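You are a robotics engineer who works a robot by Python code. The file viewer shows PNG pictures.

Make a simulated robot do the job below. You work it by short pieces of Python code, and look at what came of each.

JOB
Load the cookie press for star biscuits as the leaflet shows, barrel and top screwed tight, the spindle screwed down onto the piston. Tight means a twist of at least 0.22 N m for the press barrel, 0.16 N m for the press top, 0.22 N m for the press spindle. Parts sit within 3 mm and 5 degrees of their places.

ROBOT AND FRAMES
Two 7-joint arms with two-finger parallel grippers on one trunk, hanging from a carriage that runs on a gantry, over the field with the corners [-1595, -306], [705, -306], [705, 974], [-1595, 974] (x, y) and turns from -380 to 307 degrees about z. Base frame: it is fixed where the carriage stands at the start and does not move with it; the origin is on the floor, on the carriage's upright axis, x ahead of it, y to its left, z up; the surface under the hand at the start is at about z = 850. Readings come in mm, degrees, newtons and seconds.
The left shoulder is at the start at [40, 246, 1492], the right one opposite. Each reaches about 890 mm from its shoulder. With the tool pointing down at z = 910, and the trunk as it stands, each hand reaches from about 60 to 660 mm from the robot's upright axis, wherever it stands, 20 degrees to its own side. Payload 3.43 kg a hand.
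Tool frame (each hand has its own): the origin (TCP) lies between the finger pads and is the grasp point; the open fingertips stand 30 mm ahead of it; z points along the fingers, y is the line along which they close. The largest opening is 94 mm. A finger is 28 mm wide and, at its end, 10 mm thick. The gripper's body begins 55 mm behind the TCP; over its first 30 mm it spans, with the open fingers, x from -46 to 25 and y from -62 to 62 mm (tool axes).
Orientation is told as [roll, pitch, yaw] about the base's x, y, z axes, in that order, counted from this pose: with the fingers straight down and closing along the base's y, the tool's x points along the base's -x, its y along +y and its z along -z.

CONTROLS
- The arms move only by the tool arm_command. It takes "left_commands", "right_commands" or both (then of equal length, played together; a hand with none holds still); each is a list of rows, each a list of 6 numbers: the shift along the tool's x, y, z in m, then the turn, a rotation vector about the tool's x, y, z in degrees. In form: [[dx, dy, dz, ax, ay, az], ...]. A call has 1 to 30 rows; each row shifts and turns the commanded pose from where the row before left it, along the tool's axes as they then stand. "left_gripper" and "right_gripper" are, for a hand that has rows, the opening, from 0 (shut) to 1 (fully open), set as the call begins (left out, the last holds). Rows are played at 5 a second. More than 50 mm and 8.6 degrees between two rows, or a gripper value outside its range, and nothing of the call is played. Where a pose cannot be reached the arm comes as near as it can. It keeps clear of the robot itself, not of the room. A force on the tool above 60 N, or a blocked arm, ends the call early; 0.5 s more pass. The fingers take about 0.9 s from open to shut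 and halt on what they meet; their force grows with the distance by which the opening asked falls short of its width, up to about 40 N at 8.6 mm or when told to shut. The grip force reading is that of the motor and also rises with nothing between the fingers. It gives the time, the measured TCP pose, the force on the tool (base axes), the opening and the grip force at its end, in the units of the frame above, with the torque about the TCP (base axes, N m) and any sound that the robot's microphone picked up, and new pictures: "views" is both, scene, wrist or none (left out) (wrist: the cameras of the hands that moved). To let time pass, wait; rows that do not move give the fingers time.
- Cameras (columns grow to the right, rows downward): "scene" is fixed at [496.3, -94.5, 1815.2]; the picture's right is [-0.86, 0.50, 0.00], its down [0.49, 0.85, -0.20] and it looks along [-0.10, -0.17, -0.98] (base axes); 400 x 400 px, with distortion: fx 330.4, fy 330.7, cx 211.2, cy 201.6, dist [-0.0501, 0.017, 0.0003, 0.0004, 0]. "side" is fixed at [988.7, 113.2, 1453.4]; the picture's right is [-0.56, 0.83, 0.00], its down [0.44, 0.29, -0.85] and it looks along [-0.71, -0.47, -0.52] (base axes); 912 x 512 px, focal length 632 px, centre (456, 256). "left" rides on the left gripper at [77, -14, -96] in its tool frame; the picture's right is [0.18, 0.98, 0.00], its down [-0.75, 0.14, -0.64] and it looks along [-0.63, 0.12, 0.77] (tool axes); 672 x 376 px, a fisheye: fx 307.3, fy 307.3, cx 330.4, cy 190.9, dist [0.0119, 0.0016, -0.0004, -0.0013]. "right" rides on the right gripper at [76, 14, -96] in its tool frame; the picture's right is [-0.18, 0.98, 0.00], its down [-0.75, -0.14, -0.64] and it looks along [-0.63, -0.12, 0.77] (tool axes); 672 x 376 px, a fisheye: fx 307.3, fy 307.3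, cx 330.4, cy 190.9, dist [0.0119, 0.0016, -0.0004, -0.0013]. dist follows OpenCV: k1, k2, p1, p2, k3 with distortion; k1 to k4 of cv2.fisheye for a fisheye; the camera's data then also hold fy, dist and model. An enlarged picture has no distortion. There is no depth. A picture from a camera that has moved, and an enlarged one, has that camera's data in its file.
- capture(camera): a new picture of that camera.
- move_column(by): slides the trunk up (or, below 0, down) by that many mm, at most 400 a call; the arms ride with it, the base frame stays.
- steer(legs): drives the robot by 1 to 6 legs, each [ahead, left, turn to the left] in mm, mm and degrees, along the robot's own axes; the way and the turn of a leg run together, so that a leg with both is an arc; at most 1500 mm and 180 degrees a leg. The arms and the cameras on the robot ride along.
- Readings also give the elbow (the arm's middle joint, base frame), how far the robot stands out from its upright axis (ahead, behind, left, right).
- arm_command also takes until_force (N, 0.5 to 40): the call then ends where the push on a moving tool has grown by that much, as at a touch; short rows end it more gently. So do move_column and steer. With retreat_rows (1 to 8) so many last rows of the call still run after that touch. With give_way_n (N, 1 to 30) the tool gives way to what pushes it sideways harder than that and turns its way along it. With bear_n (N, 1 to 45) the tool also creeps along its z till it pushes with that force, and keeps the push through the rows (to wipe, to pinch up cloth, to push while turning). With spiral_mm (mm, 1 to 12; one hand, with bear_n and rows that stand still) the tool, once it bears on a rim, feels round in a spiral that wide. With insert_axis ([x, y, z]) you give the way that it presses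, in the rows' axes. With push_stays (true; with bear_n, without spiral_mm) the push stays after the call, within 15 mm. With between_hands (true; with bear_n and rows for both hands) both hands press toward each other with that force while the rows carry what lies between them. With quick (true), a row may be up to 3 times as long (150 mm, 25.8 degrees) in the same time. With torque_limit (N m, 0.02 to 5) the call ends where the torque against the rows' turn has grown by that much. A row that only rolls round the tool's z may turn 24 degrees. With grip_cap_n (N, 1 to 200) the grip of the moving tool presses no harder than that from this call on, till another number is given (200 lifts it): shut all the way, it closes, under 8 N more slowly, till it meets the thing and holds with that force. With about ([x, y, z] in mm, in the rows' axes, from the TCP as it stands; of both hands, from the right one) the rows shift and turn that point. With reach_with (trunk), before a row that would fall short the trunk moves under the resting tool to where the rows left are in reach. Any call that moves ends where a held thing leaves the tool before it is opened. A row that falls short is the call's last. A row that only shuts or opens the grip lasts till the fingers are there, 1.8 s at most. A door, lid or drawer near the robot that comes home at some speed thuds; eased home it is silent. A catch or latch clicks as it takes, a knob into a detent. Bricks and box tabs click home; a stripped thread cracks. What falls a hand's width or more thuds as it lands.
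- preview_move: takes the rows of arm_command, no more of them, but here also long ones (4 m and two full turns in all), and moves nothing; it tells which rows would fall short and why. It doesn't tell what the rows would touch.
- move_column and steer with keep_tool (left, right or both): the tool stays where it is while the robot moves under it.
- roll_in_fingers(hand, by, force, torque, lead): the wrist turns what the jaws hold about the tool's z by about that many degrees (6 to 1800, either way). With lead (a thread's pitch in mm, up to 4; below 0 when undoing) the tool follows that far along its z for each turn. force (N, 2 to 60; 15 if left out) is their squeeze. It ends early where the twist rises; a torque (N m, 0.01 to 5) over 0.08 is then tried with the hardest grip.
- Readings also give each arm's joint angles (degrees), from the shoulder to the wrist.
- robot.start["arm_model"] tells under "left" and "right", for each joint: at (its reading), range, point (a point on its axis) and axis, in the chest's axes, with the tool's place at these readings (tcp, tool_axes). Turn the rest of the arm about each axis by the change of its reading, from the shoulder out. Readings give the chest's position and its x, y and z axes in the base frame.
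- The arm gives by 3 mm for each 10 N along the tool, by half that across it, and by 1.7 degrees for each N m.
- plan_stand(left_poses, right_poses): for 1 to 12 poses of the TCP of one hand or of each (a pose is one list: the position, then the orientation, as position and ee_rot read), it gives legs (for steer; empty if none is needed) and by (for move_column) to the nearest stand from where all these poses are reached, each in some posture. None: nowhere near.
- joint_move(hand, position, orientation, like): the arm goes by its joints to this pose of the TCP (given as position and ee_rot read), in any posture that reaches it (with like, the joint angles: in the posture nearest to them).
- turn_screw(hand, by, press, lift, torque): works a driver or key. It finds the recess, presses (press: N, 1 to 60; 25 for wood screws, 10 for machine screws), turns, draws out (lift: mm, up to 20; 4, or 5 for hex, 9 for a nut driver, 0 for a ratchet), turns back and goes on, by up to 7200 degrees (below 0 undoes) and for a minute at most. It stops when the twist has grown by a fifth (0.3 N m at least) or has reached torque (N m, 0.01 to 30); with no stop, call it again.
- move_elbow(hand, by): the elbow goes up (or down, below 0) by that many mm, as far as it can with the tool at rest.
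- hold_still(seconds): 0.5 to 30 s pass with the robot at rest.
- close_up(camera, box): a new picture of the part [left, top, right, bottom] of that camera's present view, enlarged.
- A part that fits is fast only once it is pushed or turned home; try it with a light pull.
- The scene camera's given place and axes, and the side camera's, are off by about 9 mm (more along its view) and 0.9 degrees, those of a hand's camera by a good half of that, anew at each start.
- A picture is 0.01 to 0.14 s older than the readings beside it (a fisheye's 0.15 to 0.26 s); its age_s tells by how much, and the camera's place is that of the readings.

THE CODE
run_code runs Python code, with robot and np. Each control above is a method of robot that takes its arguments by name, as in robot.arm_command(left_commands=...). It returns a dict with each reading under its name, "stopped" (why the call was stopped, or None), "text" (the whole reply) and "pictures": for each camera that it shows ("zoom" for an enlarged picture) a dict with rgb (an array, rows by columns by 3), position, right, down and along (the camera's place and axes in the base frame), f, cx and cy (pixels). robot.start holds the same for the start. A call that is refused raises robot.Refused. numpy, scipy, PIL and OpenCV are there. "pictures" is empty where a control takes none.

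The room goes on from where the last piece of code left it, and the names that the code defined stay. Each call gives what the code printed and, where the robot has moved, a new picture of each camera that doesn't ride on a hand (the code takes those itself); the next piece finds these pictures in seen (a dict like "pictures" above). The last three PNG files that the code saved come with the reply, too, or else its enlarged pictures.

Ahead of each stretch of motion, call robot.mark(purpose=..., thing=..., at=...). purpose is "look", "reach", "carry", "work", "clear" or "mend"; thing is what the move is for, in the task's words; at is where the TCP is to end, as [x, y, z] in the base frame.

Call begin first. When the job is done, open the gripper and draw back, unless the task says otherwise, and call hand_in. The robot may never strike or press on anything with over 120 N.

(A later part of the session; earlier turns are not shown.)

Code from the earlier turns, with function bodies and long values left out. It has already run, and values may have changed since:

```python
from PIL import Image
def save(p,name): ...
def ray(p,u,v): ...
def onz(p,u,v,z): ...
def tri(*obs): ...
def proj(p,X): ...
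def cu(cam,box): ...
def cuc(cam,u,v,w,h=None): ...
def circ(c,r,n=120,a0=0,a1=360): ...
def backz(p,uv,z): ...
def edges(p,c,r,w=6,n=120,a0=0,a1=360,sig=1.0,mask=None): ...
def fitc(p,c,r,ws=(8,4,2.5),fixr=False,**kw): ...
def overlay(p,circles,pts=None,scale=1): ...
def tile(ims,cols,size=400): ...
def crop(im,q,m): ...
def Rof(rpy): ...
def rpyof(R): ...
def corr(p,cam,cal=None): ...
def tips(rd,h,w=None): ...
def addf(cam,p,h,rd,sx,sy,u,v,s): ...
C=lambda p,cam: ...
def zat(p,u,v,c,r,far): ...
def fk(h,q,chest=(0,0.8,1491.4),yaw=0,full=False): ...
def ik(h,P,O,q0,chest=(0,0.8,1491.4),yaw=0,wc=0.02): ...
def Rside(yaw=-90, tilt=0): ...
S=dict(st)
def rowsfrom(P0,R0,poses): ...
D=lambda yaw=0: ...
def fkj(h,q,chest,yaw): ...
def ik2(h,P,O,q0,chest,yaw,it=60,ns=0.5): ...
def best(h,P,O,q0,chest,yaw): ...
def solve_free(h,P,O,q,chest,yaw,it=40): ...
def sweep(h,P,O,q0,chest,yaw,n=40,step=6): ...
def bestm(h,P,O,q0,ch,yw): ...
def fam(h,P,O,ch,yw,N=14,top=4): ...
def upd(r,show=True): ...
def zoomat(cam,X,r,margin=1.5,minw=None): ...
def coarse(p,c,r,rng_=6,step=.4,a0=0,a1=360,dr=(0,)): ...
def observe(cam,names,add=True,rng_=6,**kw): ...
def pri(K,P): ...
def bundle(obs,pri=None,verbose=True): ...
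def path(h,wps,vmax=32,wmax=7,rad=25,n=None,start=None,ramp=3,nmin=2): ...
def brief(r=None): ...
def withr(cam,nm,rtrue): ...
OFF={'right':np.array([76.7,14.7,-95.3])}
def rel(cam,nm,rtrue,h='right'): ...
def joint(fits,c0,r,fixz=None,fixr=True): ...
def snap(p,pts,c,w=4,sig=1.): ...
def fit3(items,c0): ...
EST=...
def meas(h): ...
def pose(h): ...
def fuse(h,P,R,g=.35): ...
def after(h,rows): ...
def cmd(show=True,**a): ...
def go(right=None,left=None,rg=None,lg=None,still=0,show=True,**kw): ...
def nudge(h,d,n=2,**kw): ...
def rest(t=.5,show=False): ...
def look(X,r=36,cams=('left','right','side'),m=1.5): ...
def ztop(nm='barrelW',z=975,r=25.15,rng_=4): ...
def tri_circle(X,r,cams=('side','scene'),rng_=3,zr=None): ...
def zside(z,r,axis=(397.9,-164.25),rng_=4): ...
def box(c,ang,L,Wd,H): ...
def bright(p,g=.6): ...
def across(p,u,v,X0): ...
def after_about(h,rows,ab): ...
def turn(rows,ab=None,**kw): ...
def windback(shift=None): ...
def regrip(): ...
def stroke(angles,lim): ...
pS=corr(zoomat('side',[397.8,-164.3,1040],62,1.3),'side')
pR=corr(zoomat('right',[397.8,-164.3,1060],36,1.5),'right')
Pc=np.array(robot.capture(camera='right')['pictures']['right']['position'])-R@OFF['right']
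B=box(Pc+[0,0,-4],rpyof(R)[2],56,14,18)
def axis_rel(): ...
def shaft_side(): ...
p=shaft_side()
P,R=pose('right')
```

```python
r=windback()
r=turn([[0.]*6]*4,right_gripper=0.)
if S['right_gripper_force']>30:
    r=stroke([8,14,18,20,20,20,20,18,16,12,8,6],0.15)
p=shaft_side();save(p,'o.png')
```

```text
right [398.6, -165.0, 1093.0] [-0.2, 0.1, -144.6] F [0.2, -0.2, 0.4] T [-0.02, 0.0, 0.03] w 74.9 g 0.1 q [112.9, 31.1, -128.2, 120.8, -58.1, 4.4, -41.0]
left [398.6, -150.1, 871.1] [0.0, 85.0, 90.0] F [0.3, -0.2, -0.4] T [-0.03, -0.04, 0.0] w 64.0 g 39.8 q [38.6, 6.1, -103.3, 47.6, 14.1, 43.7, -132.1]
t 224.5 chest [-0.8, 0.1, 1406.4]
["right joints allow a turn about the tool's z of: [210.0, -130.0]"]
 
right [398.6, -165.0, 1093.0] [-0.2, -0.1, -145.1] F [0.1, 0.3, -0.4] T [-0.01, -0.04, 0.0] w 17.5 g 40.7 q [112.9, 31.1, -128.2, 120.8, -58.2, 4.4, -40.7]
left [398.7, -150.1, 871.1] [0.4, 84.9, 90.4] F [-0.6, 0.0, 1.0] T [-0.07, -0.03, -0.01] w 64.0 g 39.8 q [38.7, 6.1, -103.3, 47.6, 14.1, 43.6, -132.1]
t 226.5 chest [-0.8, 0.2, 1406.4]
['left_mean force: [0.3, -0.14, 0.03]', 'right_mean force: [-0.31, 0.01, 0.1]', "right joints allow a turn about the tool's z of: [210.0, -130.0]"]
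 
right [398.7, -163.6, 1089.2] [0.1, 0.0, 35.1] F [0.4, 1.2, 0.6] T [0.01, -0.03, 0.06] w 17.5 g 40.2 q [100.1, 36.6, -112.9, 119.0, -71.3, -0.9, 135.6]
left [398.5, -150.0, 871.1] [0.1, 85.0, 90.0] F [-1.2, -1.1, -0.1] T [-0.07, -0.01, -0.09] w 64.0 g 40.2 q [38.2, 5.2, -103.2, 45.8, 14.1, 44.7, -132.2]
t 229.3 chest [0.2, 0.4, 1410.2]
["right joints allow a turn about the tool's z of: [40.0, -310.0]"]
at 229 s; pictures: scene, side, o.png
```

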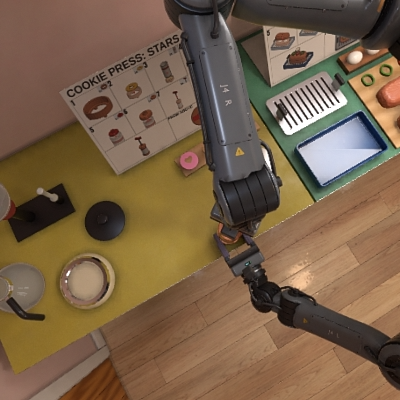

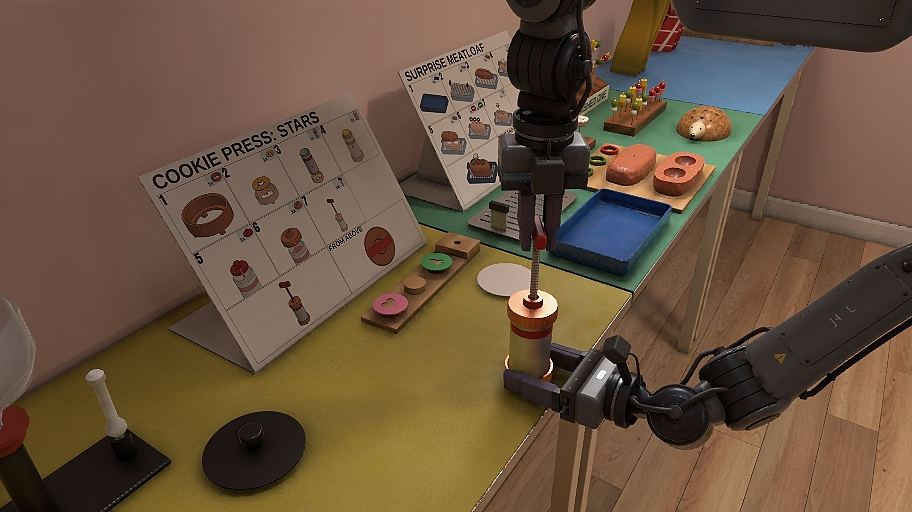

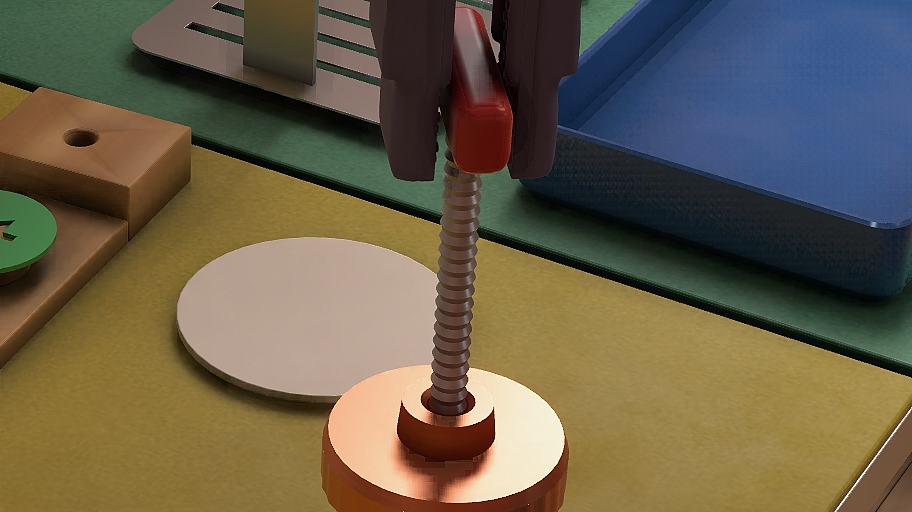

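```python
r=windback()
r=turn([[0.]*6]*3,right_gripper=0.)
if S['right_gripper_force']>30:
    r=stroke([6]*30,0.13)
p=shaft_side();save(p,'o.png')
```

```text
right [398.8, -163.8, 1089.5] [-0.2, -0.1, -144.8] F [0.8, 0.2, -0.5] T [0.03, -0.01, -0.01] w 75.7 g 0.1 q [111.8, 31.3, -127.4, 120.4, -58.8, 3.8, -41.2]
left [398.5, -150.0, 871.1] [0.1, 85.0, 90.0] F [-0.1, 0.5, -0.2] T [-0.05, -0.05, -0.02] w 64.0 g 39.7 q [38.5, 5.8, -103.2, 47.0, 14.2, 44.0, -132.1]
t 232.8 chest [-1.0, 1.2, 1408.2]
["right joints allow a turn about the tool's z of: [220.0, -130.0]"]
 
right [398.7, -163.8, 1089.7] [-0.2, -0.1, -144.8] F [0.3, 0.6, 0.9] T [0.02, -0.02, 0.0] w 17.3 g 40.0 q [111.8, 31.3, -127.4, 120.5, -58.8, 3.8, -41.3]
left [398.6, -150.0, 871.1] [0.5, 85.0, 90.6] F [0.5, -0.3, 0.2] T [-0.04, -0.02, 0.03] w 64.0 g 39.7 q [38.5, 5.8, -103.3, 47.0, 14.1, 44.0, -132.1]
t 234.3 chest [-0.9, 1.2, 1408.3]
['left_mean force: [-0.05, 0.09, -0.08]', 'right_mean force: [0.03, 0.01, 0.16]', "right joints allow a turn about the tool's z of: [220.0, -130.0]"]
 
right [398.1, -164.2, 1089.9] [0.3, 0.0, 35.1] F [-1.0, 1.0, 2.2] T [0.0, 0.04, 0.03] w 17.3 g 39.3 q [99.2, 36.9, -111.9, 118.9, -72.0, -1.2, 135.2]
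left [398.7, -150.1, 871.1] [0.6, 84.9, 90.7] F [0.3, -0.7, 0.4] T [0.0, -0.02, -0.01] w 64.0 g 39.5 q [38.3, 5.5, -103.2, 46.3, 14.1, 44.4, -132.1]
t 240.6 chest [0.2, -0.3, 1411.0]
["right joints allow a turn about the tool's z of: [40.0, -310.0]"]
at 241 s; pictures: scene, side, o.png
```

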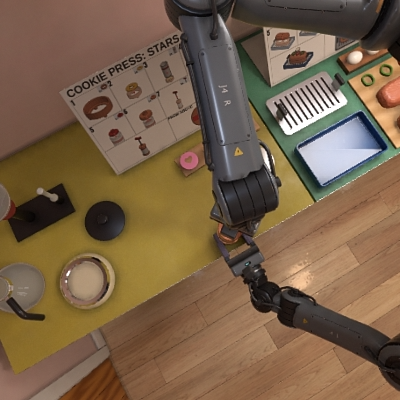

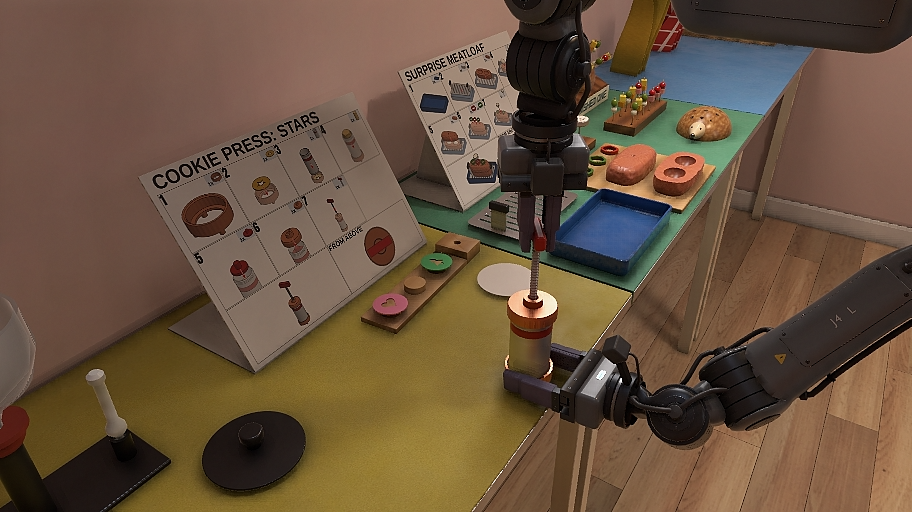

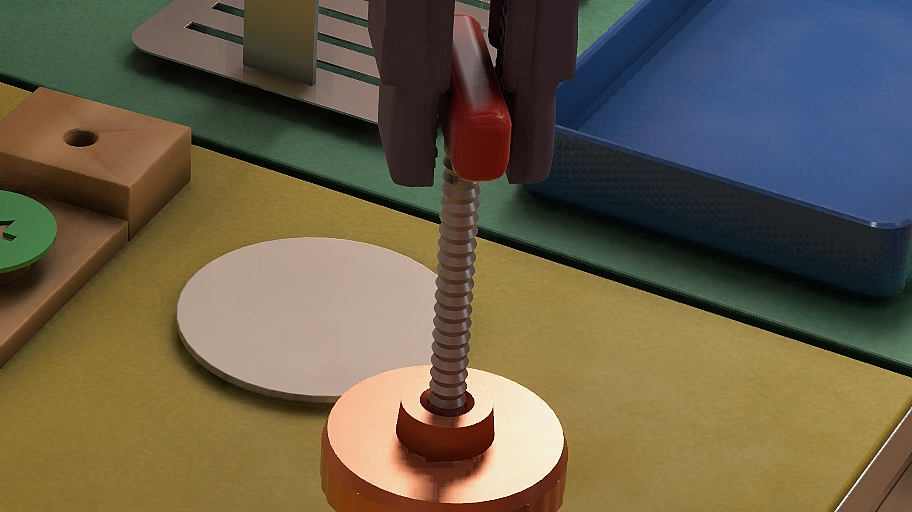

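```python
r=windback()
r=turn([[0.]*6]*3,right_gripper=0.)
if S['right_gripper_force']>30:
    r=stroke([5]*30,0.13)
p=shaft_side();save(p,'o.png')
```

```text
right [397.1, -164.7, 1087.5] [-0.2, -0.1, -144.7] F [-0.2, -0.5, -0.3] T [0.0, -0.01, 0.0] w 75.1 g 0.0 q [110.2, 31.6, -126.8, 119.9, -59.4, 2.9, -41.9]
left [398.6, -149.9, 871.1] [0.1, 85.1, 90.0] F [0.0, -0.5, 0.2] T [-0.07, -0.02, 0.03] w 64.0 g 39.9 q [38.1, 5.1, -103.1, 45.5, 14.2, 44.8, -132.2]
t 244.0 chest [0.2, 0.4, 1411.6]
["right joints allow a turn about the tool's z of: [220.0, -130.0]"]
 
right [397.2, -164.6, 1087.7] [-0.2, -0.1, -144.6] F [-0.2, 0.3, -0.2] T [0.02, 0.02, -0.03] w 17.7 g 40.2 q [110.2, 31.7, -126.8, 119.9, -59.4, 2.9, -42.0]
left [398.7, -150.0, 871.1] [0.9, 85.0, 91.0] F [0.1, -1.1, -0.3] T [-0.05, 0.04, 0.02] w 64.0 g 39.4 q [38.1, 5.2, -103.1, 45.6, 14.1, 44.7, -132.1]
t 245.8 chest [0.2, 0.4, 1411.6]
['left_mean force: [0.22, 0.01, 0.04]', 'right_mean force: [-0.17, 0.25, 0.2]', "right joints allow a turn about the tool's z of: [220.0, -130.0]"]
 
right [398.2, -165.3, 1086.1] [0.1, -0.3, 64.9] F [0.1, 1.3, 2.8] T [0.06, 0.02, 0.02] w 17.7 g 39.9 q [100.6, 36.7, -114.0, 119.1, -70.1, -0.9, 105.5]
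left [398.8, -150.3, 871.2] [0.2, 84.8, 90.2] F [0.3, -0.2, -0.3] T [0.02, -0.03, 0.02] w 64.0 g 39.9 q [38.5, 5.7, -103.4, 46.9, 14.0, 43.9, -132.1]
t 252.3 chest [-0.3, -0.2, 1408.3]
["right joints allow a turn about the tool's z of: [70.0, -280.0]"]
at 252 s; pictures: scene, side, o.png
```

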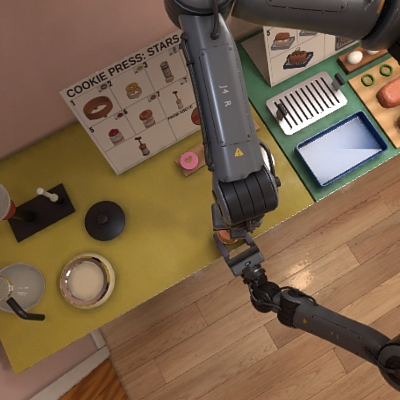

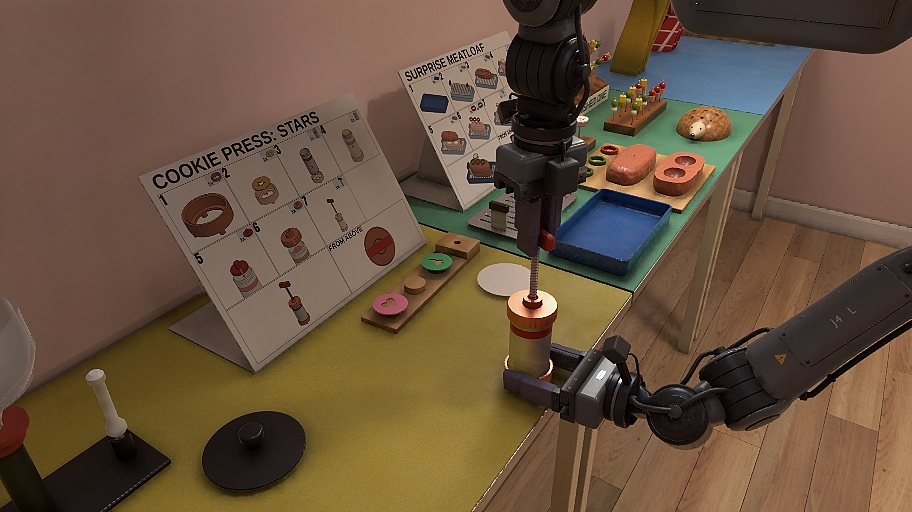

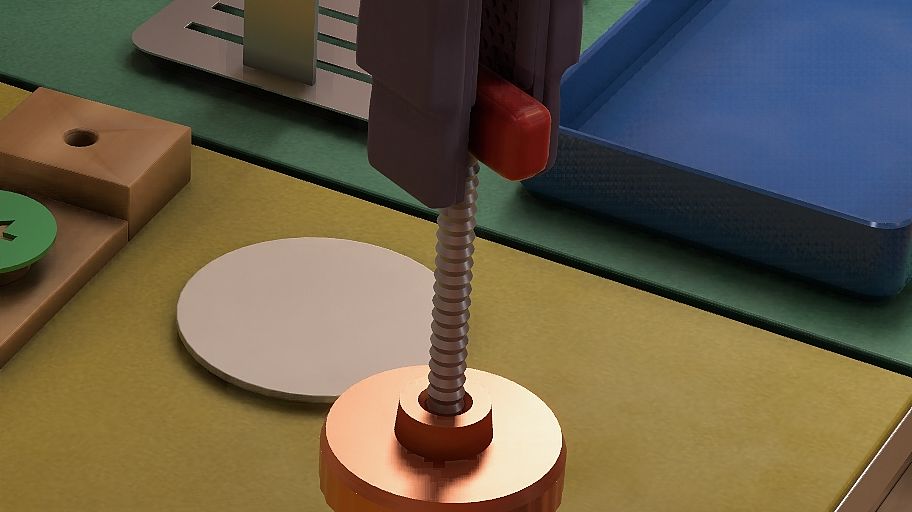

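```python
r=windback()
r=turn([[0.]*6]*3,right_gripper=0.)
if S['right_gripper_force']>30:
    r=stroke([5.5]*30,0.13)
p=shaft_side();save(p,'o.png')
```

```text
right [398.3, -164.7, 1085.3] [-0.1, -0.1, -114.8] F [0.1, 0.6, 0.3] T [0.0, -0.02, -0.03] w 74.9 g 0.0 q [110.5, 31.3, -127.3, 119.9, -58.9, 2.9, -71.6]
left [398.6, -150.0, 871.1] [-0.1, 85.0, 89.9] F [0.2, 1.1, 0.1] T [-0.09, -0.03, 0.01] w 64.0 g 39.8 q [38.3, 5.6, -103.2, 46.5, 14.2, 44.3, -132.1]
t 255.5 chest [-0.4, -0.2, 1408.5]
["right joints allow a turn about the tool's z of: [250.0, -100.0]"]
 
right [398.2, -164.7, 1085.3] [-0.1, -0.1, -114.7] F [0.5, -0.2, -0.3] T [0.0, 0.0, 0.0] w 17.6 g 40.0 q [110.5, 31.3, -127.3, 119.9, -58.9, 2.9, -71.7]
left [398.7, -150.0, 871.1] [0.4, 85.0, 90.4] F [0.7, -0.2, 0.0] T [-0.06, 0.02, 0.01] w 64.0 g 40.1 q [38.4, 5.6, -103.2, 46.5, 14.2, 44.3, -132.1]
t 257.0 chest [-0.4, -0.2, 1408.5]
['left_mean force: [0.03, -0.02, -0.08]', 'right_mean force: [-0.45, -0.11, 0.24]', "right joints allow a turn about the tool's z of: [250.0, -100.0]"]
stopped in row 29 (right hand): the torque grew by the amount asked; the commanded pose is now the measured one STOP stopped in row 29 (right hand): the torque grew by the amount asked; the commanded pose is now the measured one
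right [398.2, -165.1, 1084.0] [0.0, -0.3, 91.5] F [-0.7, 0.2, 1.2] T [0.01, 0.04, -0.03] w 17.6 g 40.2 q [99.7, 36.7, -113.6, 118.8, -70.4, -1.5, 78.6]
left [398.8, -150.2, 871.2] [0.2, 84.7, 90.1] F [0.1, -1.2, 0.0] T [0.0, -0.02, 0.01] w 64.0 g 39.8 q [38.4, 5.5, -103.3, 46.4, 14.0, 44.2, -132.1]
t 263.3 chest [-0.3, -0.3, 1408.9]
["right joints allow a turn about the tool's z of: [90.0, -260.0]"]
at 263 s; pictures: scene, side, o.png
```

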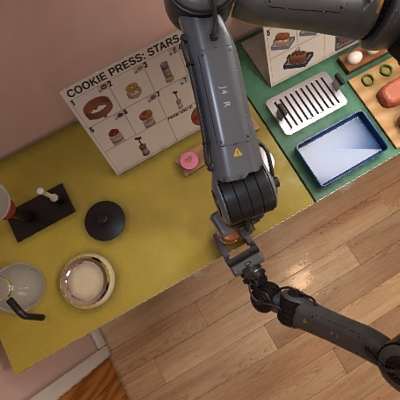

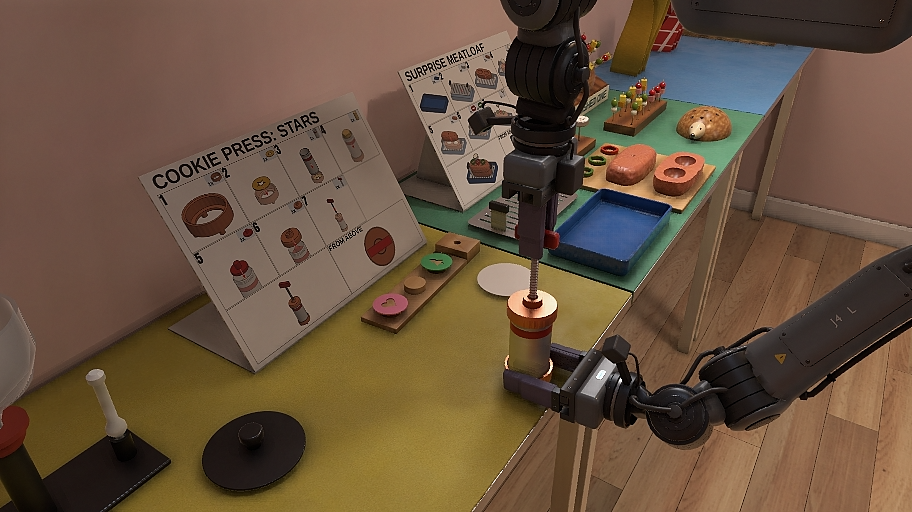

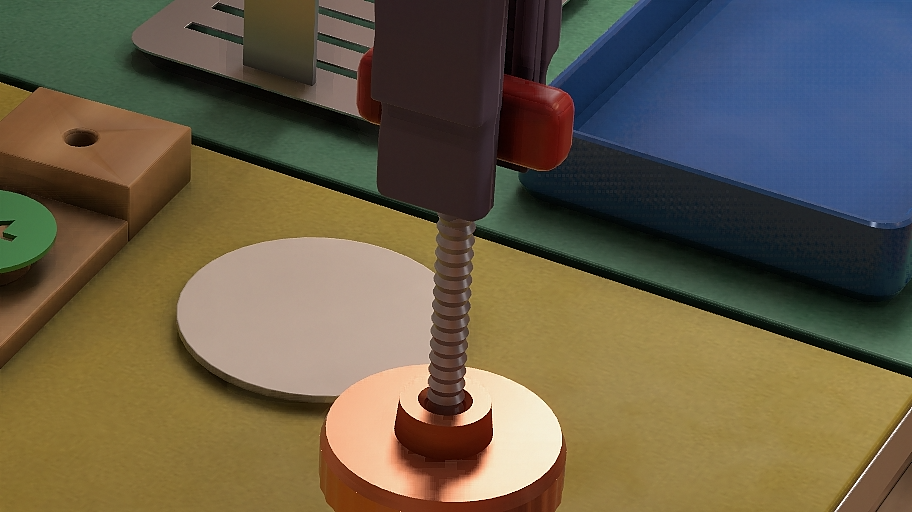

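```python
def tz():
    return S['right_wrist_torque'][2],S['left_wrist_torque'][2]
r=turn([[0,0,0,0,0,1.]]*5+[[0.]*6]*2,torque_limit=0.32);print(tz())
```

```text
right [398.2, -164.8, 1084.0] [0.0, -0.2, 86.9] F [-0.2, -0.6, 0.4] T [-0.02, 0.03, 0.15] w 17.6 g 40.1 q [99.2, 36.7, -113.1, 118.7, -70.8, -1.7, 83.3]
left [398.9, -150.1, 871.2] [0.1, 84.8, 89.6] F [0.6, -0.6, -0.1] T [-0.03, 0.01, -0.12] w 64.0 g 39.8 q [38.5, 5.3, -103.4, 46.0, 13.9, 44.8, -132.1]
t 266.0 chest [-0.3, -0.3, 1409.0]
['left_mean force: [0.71, 0.36, -0.3]', 'right_mean force: [0.07, 0.18, 0.29]', "right joints allow a turn about the tool's z of: [90.0, -260.0]"]
(0.15, -0.12)
at 266 s; pictures: scene, side
```

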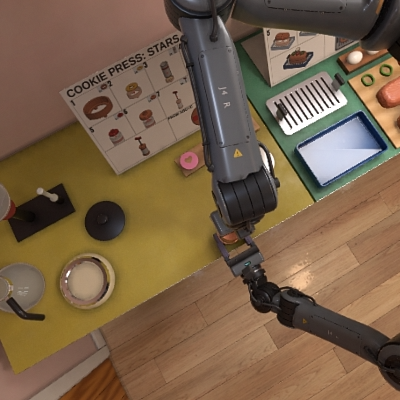

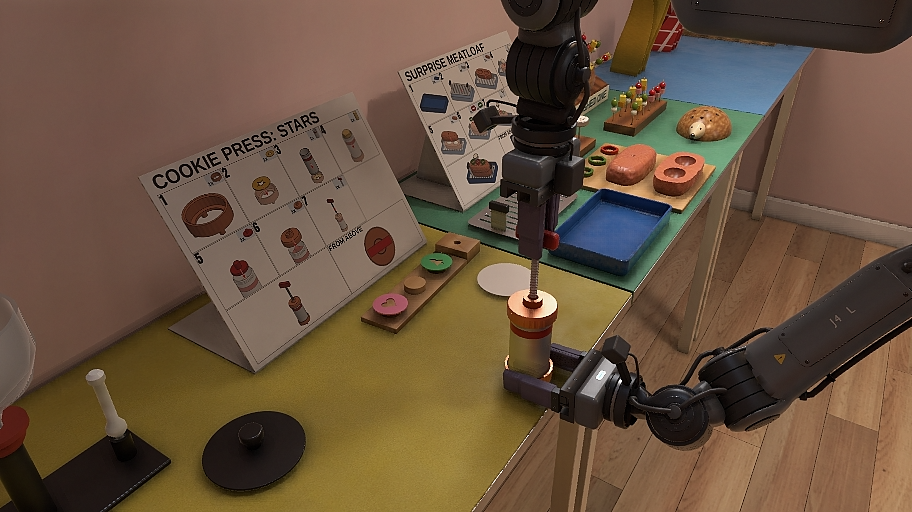

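```python
r=turn([[0,0,0,0,0,1.5]]*8+[[0.]*6]*2,torque_limit=0.2);print(tz())
```

```text
right [397.8, -164.9, 1084.0] [0.1, -0.3, 75.2] F [0.5, 0.6, -0.2] T [-0.08, -0.03, 0.22] w 17.6 g 40.3 q [98.2, 37.1, -111.8, 118.7, -71.8, -2.1, 94.7]
left [398.6, -149.9, 871.2] [0.0, 84.8, 89.5] F [-0.7, -0.1, 0.6] T [0.18, -0.03, -0.24] w 64.0 g 39.9 q [38.6, 5.3, -103.5, 46.1, 13.8, 44.8, -132.1]
t 269.4 chest [-0.3, -0.2, 1409.0]
['left_mean force: [-0.01, 0.15, 0.12]', 'right_mean force: [0.46, 0.48, 0.38]', "right joints allow a turn about the tool's z of: [80.0, -270.0]"]
(0.22, -0.24)
at 269 s; pictures: scene, side
```

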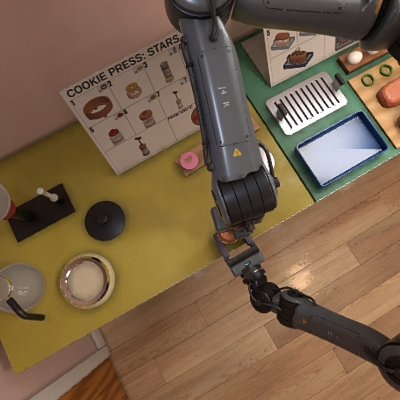

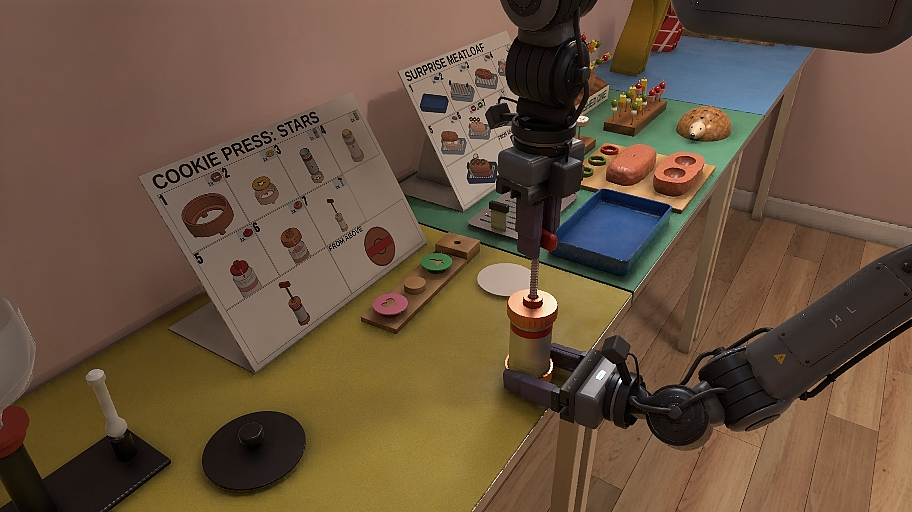

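```python
r=turn([[0,0,0,0,0,1.45]]*9+[[0.]*6]*2,torque_limit=0.16);print(tz())
rest(.5);print(tz())
ps=[zoomat('left',[398,-164,875],36),shaft_side()]
Image.fromarray(tile([np.array(p['rgb']) for p in ps],2,800)).save('o.png')
```

```text
stopped in row 3 (right hand): the torque grew by the amount asked; the commanded pose is now the measured one STOP stopped in row 3 (right hand): the torque grew by the amount asked; the commanded pose is now the measured one
right [398.9, -164.6, 1082.5] [0.1, -0.2, 72.6] F [-0.3, 1.3, -0.1] T [-0.15, 0.01, -0.04] w 17.6 g 40.1 q [97.9, 37.1, -111.4, 118.6, -72.1, -2.2, 97.5]
left [398.8, -149.8, 871.2] [0.1, 84.8, 89.5] F [-0.2, 1.3, 2.0] T [0.19, -0.08, 0.01] w 64.0 g 39.8 q [38.6, 5.3, -103.5, 46.0, 13.8, 44.9, -132.1]
t 270.5 chest [-0.3, -0.3, 1409.0]
["right joints allow a turn about the tool's z of: [70.0, -280.0]"]
(-0.04, 0.01)
(0.03, -0.02)
at 271 s; pictures: scene, side, o.png
```

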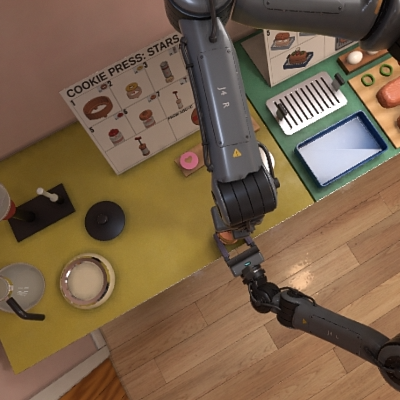

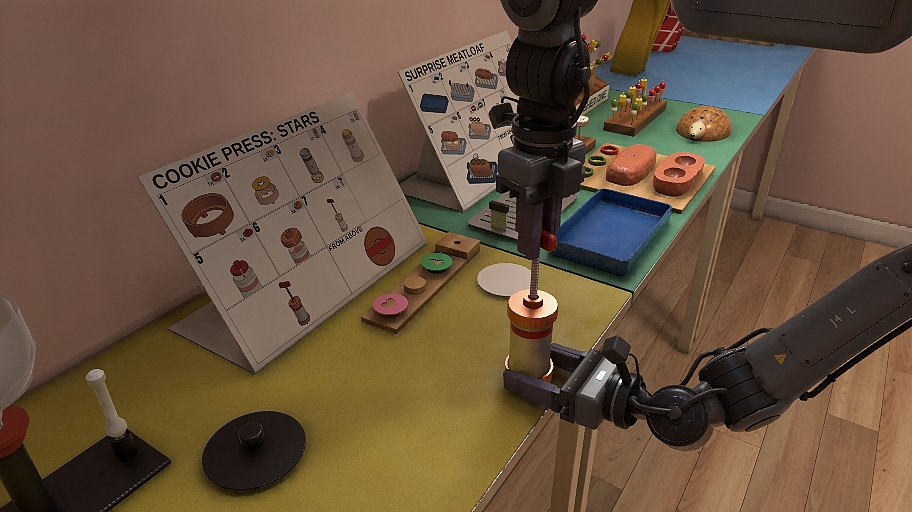

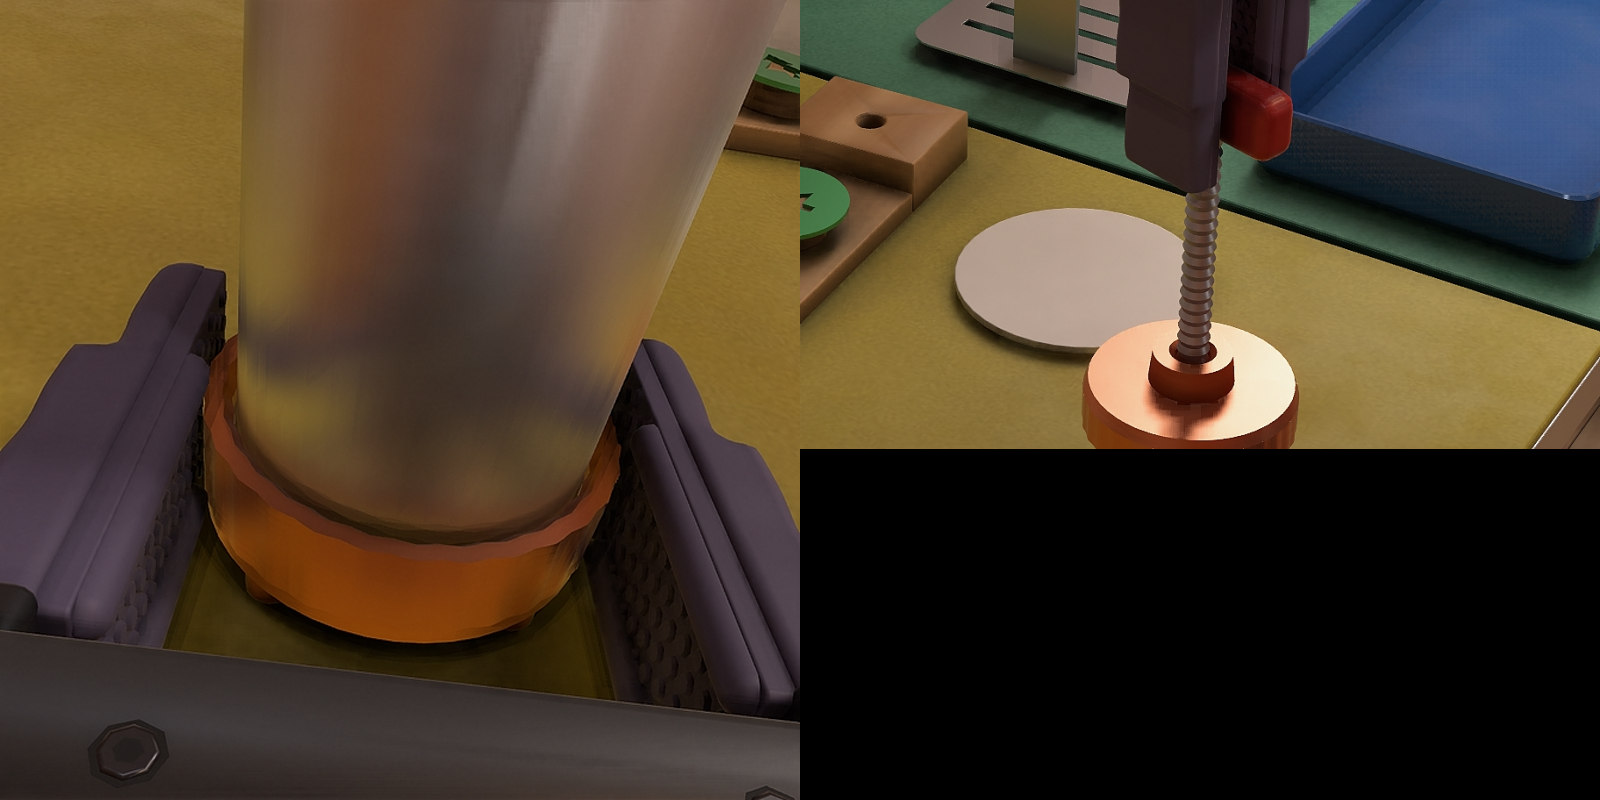

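```python
r=turn([[0,0,0,0,0,1.]]*8+[[0.]*6]*2,torque_limit=0.36);print(tz())
```

```text
stopped in row 6 (right hand): the torque grew by the amount asked; the commanded pose is now the measured one STOP stopped in row 6 (right hand): the torque grew by the amount asked; the commanded pose is now the measured one
right [397.7, -164.7, 1084.5] [0.0, -0.3, 68.7] F [-0.4, 0.8, 1.1] T [-0.09, 0.0, -0.09] w 17.6 g 39.9 q [97.5, 37.2, -110.9, 118.7, -72.6, -2.5, 101.4]
left [398.5, -149.5, 871.2] [-0.2, 84.8, 88.4] F [0.7, -1.1, -0.2] T [0.19, -0.09, 0.1] w 64.0 g 40.0 q [39.0, 5.2, -103.8, 45.7, 13.5, 45.4, -132.0]
t 273.0 chest [-0.3, -0.2, 1409.0]
["right joints allow a turn about the tool's z of: [70.0, -280.0]"]
(-0.09, 0.1)
at 273 s; pictures: scene, side
```

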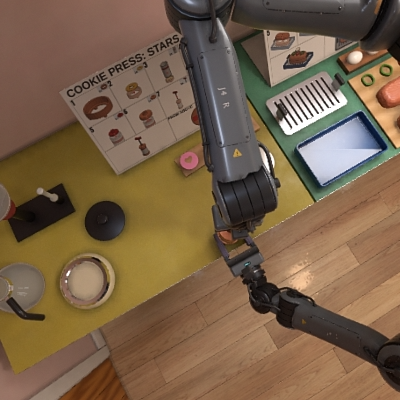

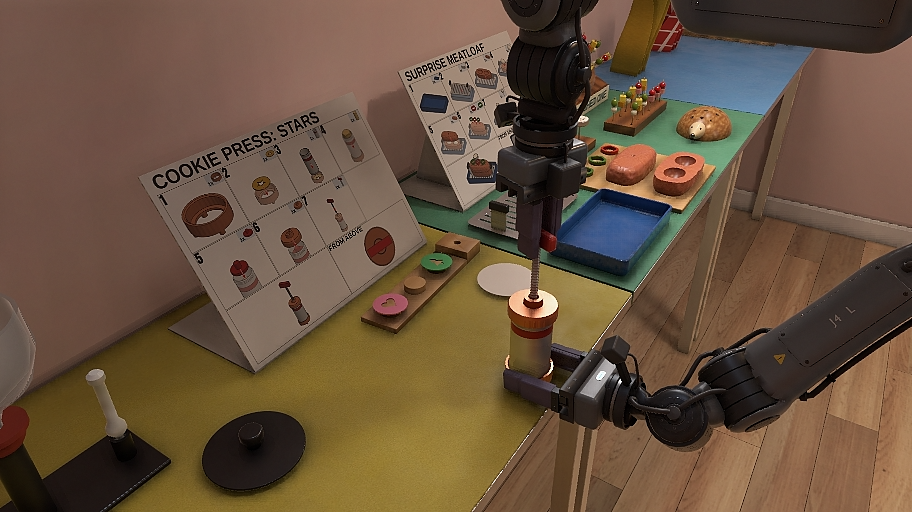

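```python
print([l for l in r['text'].split('\n') if 'sound' in l or 'crack' in l],[k for k in S if 'sound' in k])
robot.mark(purpose='clear',thing='press spindle',at=[470,-270,1135])
r=go(rg=0.8,still=2)
P,R=pose('right')
pp=path('right',[([P[0],P[1],1128],R),([480,-280,1140],D(100))],vmax=28,rad=10)
t=robot.preview_move(right_commands=rowsfrom(P,R,pp))['text'];print(t)
if 'every row' in t: r=go(right=pp,still=1)
ps=[zoomat('left',[398,-164,875],36),zoomat('side',[398,-164,965],100,1.35),zoomat('scene',[398,-164,1000],40)]
Image.fromarray(tile([np.array(p['rgb']) for p in ps],2,900)).save('o.png')
```

```text
[] []
 
right [397.8, -164.5, 1084.4] [0.0, -0.4, 68.7] F [-1.2, 0.2, -0.4] T [-0.01, -0.01, 0.05] w 75.3 g 0.0 q [97.5, 37.2, -110.8, 118.7, -72.6, -2.5, 101.5]
left [398.4, -149.4, 871.1] [-0.3, 84.8, 88.3] F [0.4, 0.6, -0.2] T [-0.04, 0.03, 0.0] w 64.0 g 39.9 q [38.9, 5.1, -103.8, 45.5, 13.5, 45.7, -132.0]
t 274.4 chest [-0.3, -0.2, 1409.0]
every row is in reach
 
right [479.9, -280.3, 1139.3] [0.3, -0.1, 100.1] F [-0.8, -0.8, 0.4] T [0.0, 0.01, -0.01] w 75.3 g 0.0 q [113.1, 45.3, -123.3, 105.3, -70.2, 11.6, 47.0]
left [398.3, -149.6, 871.1] [-0.2, 84.8, 88.3] F [0.0, 0.2, -0.1] T [-0.03, 0.01, 0.05] w 64.0 g 39.0 q [39.0, 5.2, -103.8, 45.7, 13.5, 45.6, -132.0]
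t 276.7 chest [-0.3, -0.3, 1408.5]
at 277 s; pictures: scene, side, o.png
```

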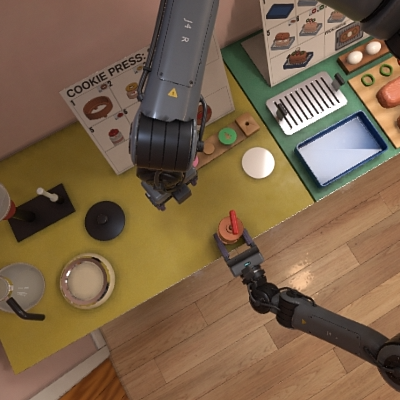

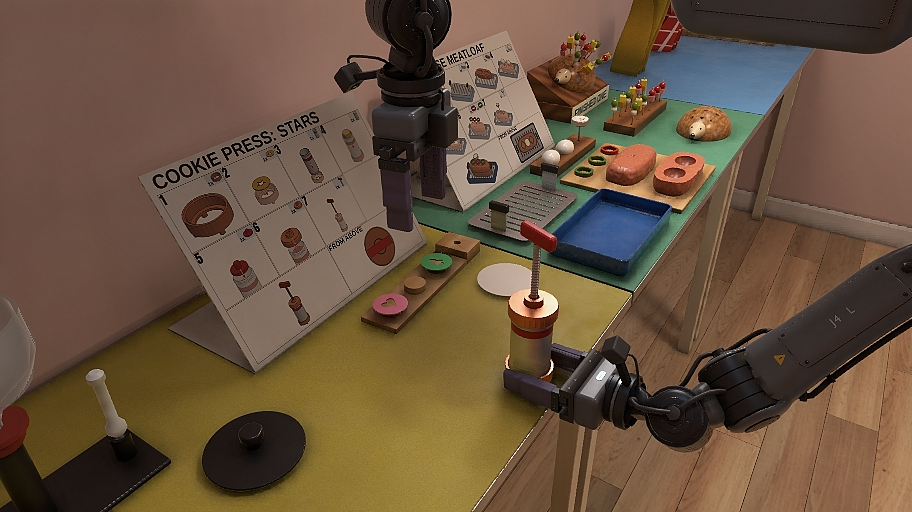

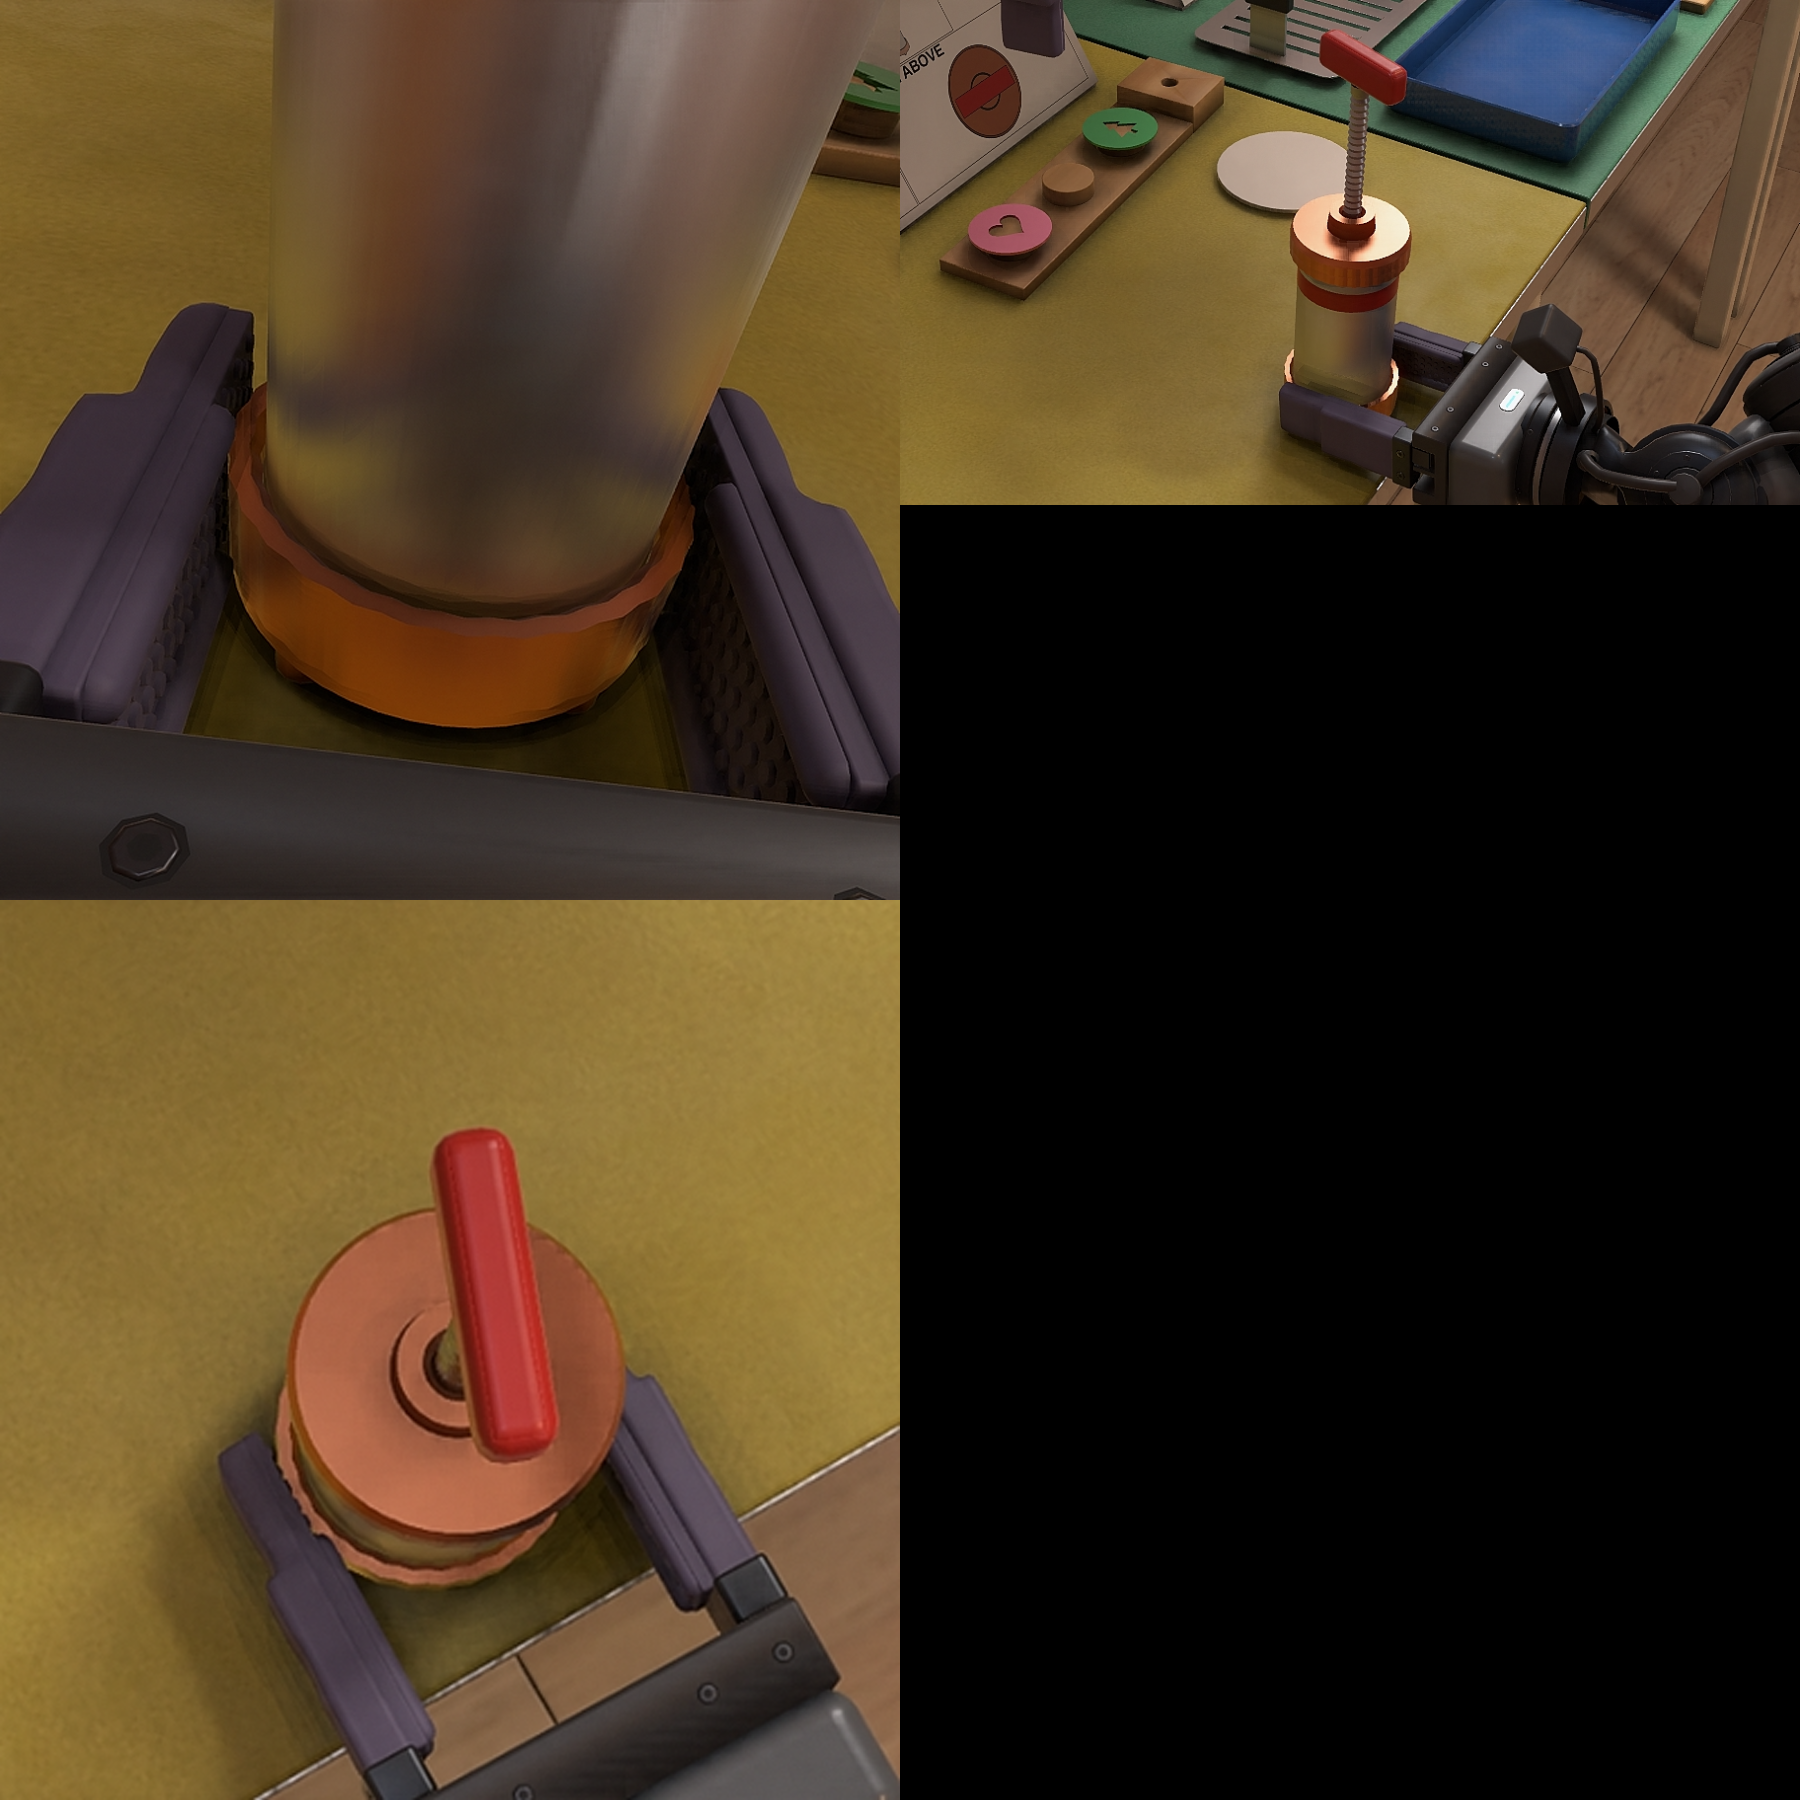

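```python
robot.mark(purpose='clear',thing='press ring',at=[398,-30,885])
r=go(lg=0.95,still=2)
P,R=meas('left');EST['left']=(P,R)
r=go(left=path('left',[(P-R[:,2]*125,R)],vmax=22),still=2)
rest(1.0)
print('top face',tri_circle([397.9,-164.2,974],31.0))
for nm in('heart','tree','white'):
    observe('side',[nm],add=False,rng_=3)
ps=[zoomat('side',[398,-164,960],100,1.45),robot.capture(camera='left')['pictures']['left'],zoomat('scene',[398,-164,1000],45)]
Image.fromarray(tile([np.array(p['rgb']) for p in ps],2,900)).save('o.png')
```

```text
right [479.8, -280.0, 1139.1] [0.3, -0.1, 100.2] F [0.3, -0.4, 0.2] T [0.0, 0.01, 0.0] w 75.3 g 0.1 q [113.1, 45.3, -123.3, 105.4, -70.2, 11.5, 47.2]
left [398.3, -149.6, 871.1] [-0.2, 84.8, 88.3] F [0.6, 0.6, 0.9] T [0.0, 0.03, 0.0] w 88.7 g 0.0 q [39.0, 5.2, -103.8, 45.7, 13.5, 45.6, -132.0]
t 277.6 chest [-0.3, -0.3, 1408.5]
 
right [479.8, -280.1, 1139.1] [0.3, -0.1, 100.2] F [0.2, 0.5, 0.0] T [-0.02, -0.03, 0.04] w 75.3 g 0.0 q [113.1, 45.3, -123.3, 105.4, -70.2, 11.5, 47.2]
left [401.8, -24.7, 883.1] [-0.3, 84.8, 88.2] F [0.1, -0.1, 0.5] T [-0.04, 0.02, 0.05] w 88.7 g 0.0 q [42.1, 23.3, -105.9, 60.9, 15.8, 48.6, -131.7]
t 279.9 chest [-0.3, -0.3, 1408.5]
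top face [ 396.79 -164.08  974.04   31.  ]
heart side [ 391.61 -410.07  872.95] 27.2 d [0.08 0.2  0.  ] 120 0.0 True
tree side [ 252.07 -420.9   872.95] 27.18 d [0.09 0.24 0.  ] 120 0.0 True
white side [ 209.77 -306.01  854.94] 49.91 d [0.07 0.25 0.  ] 92 0.09 True
at 281 s; pictures: scene, side, o.png
```

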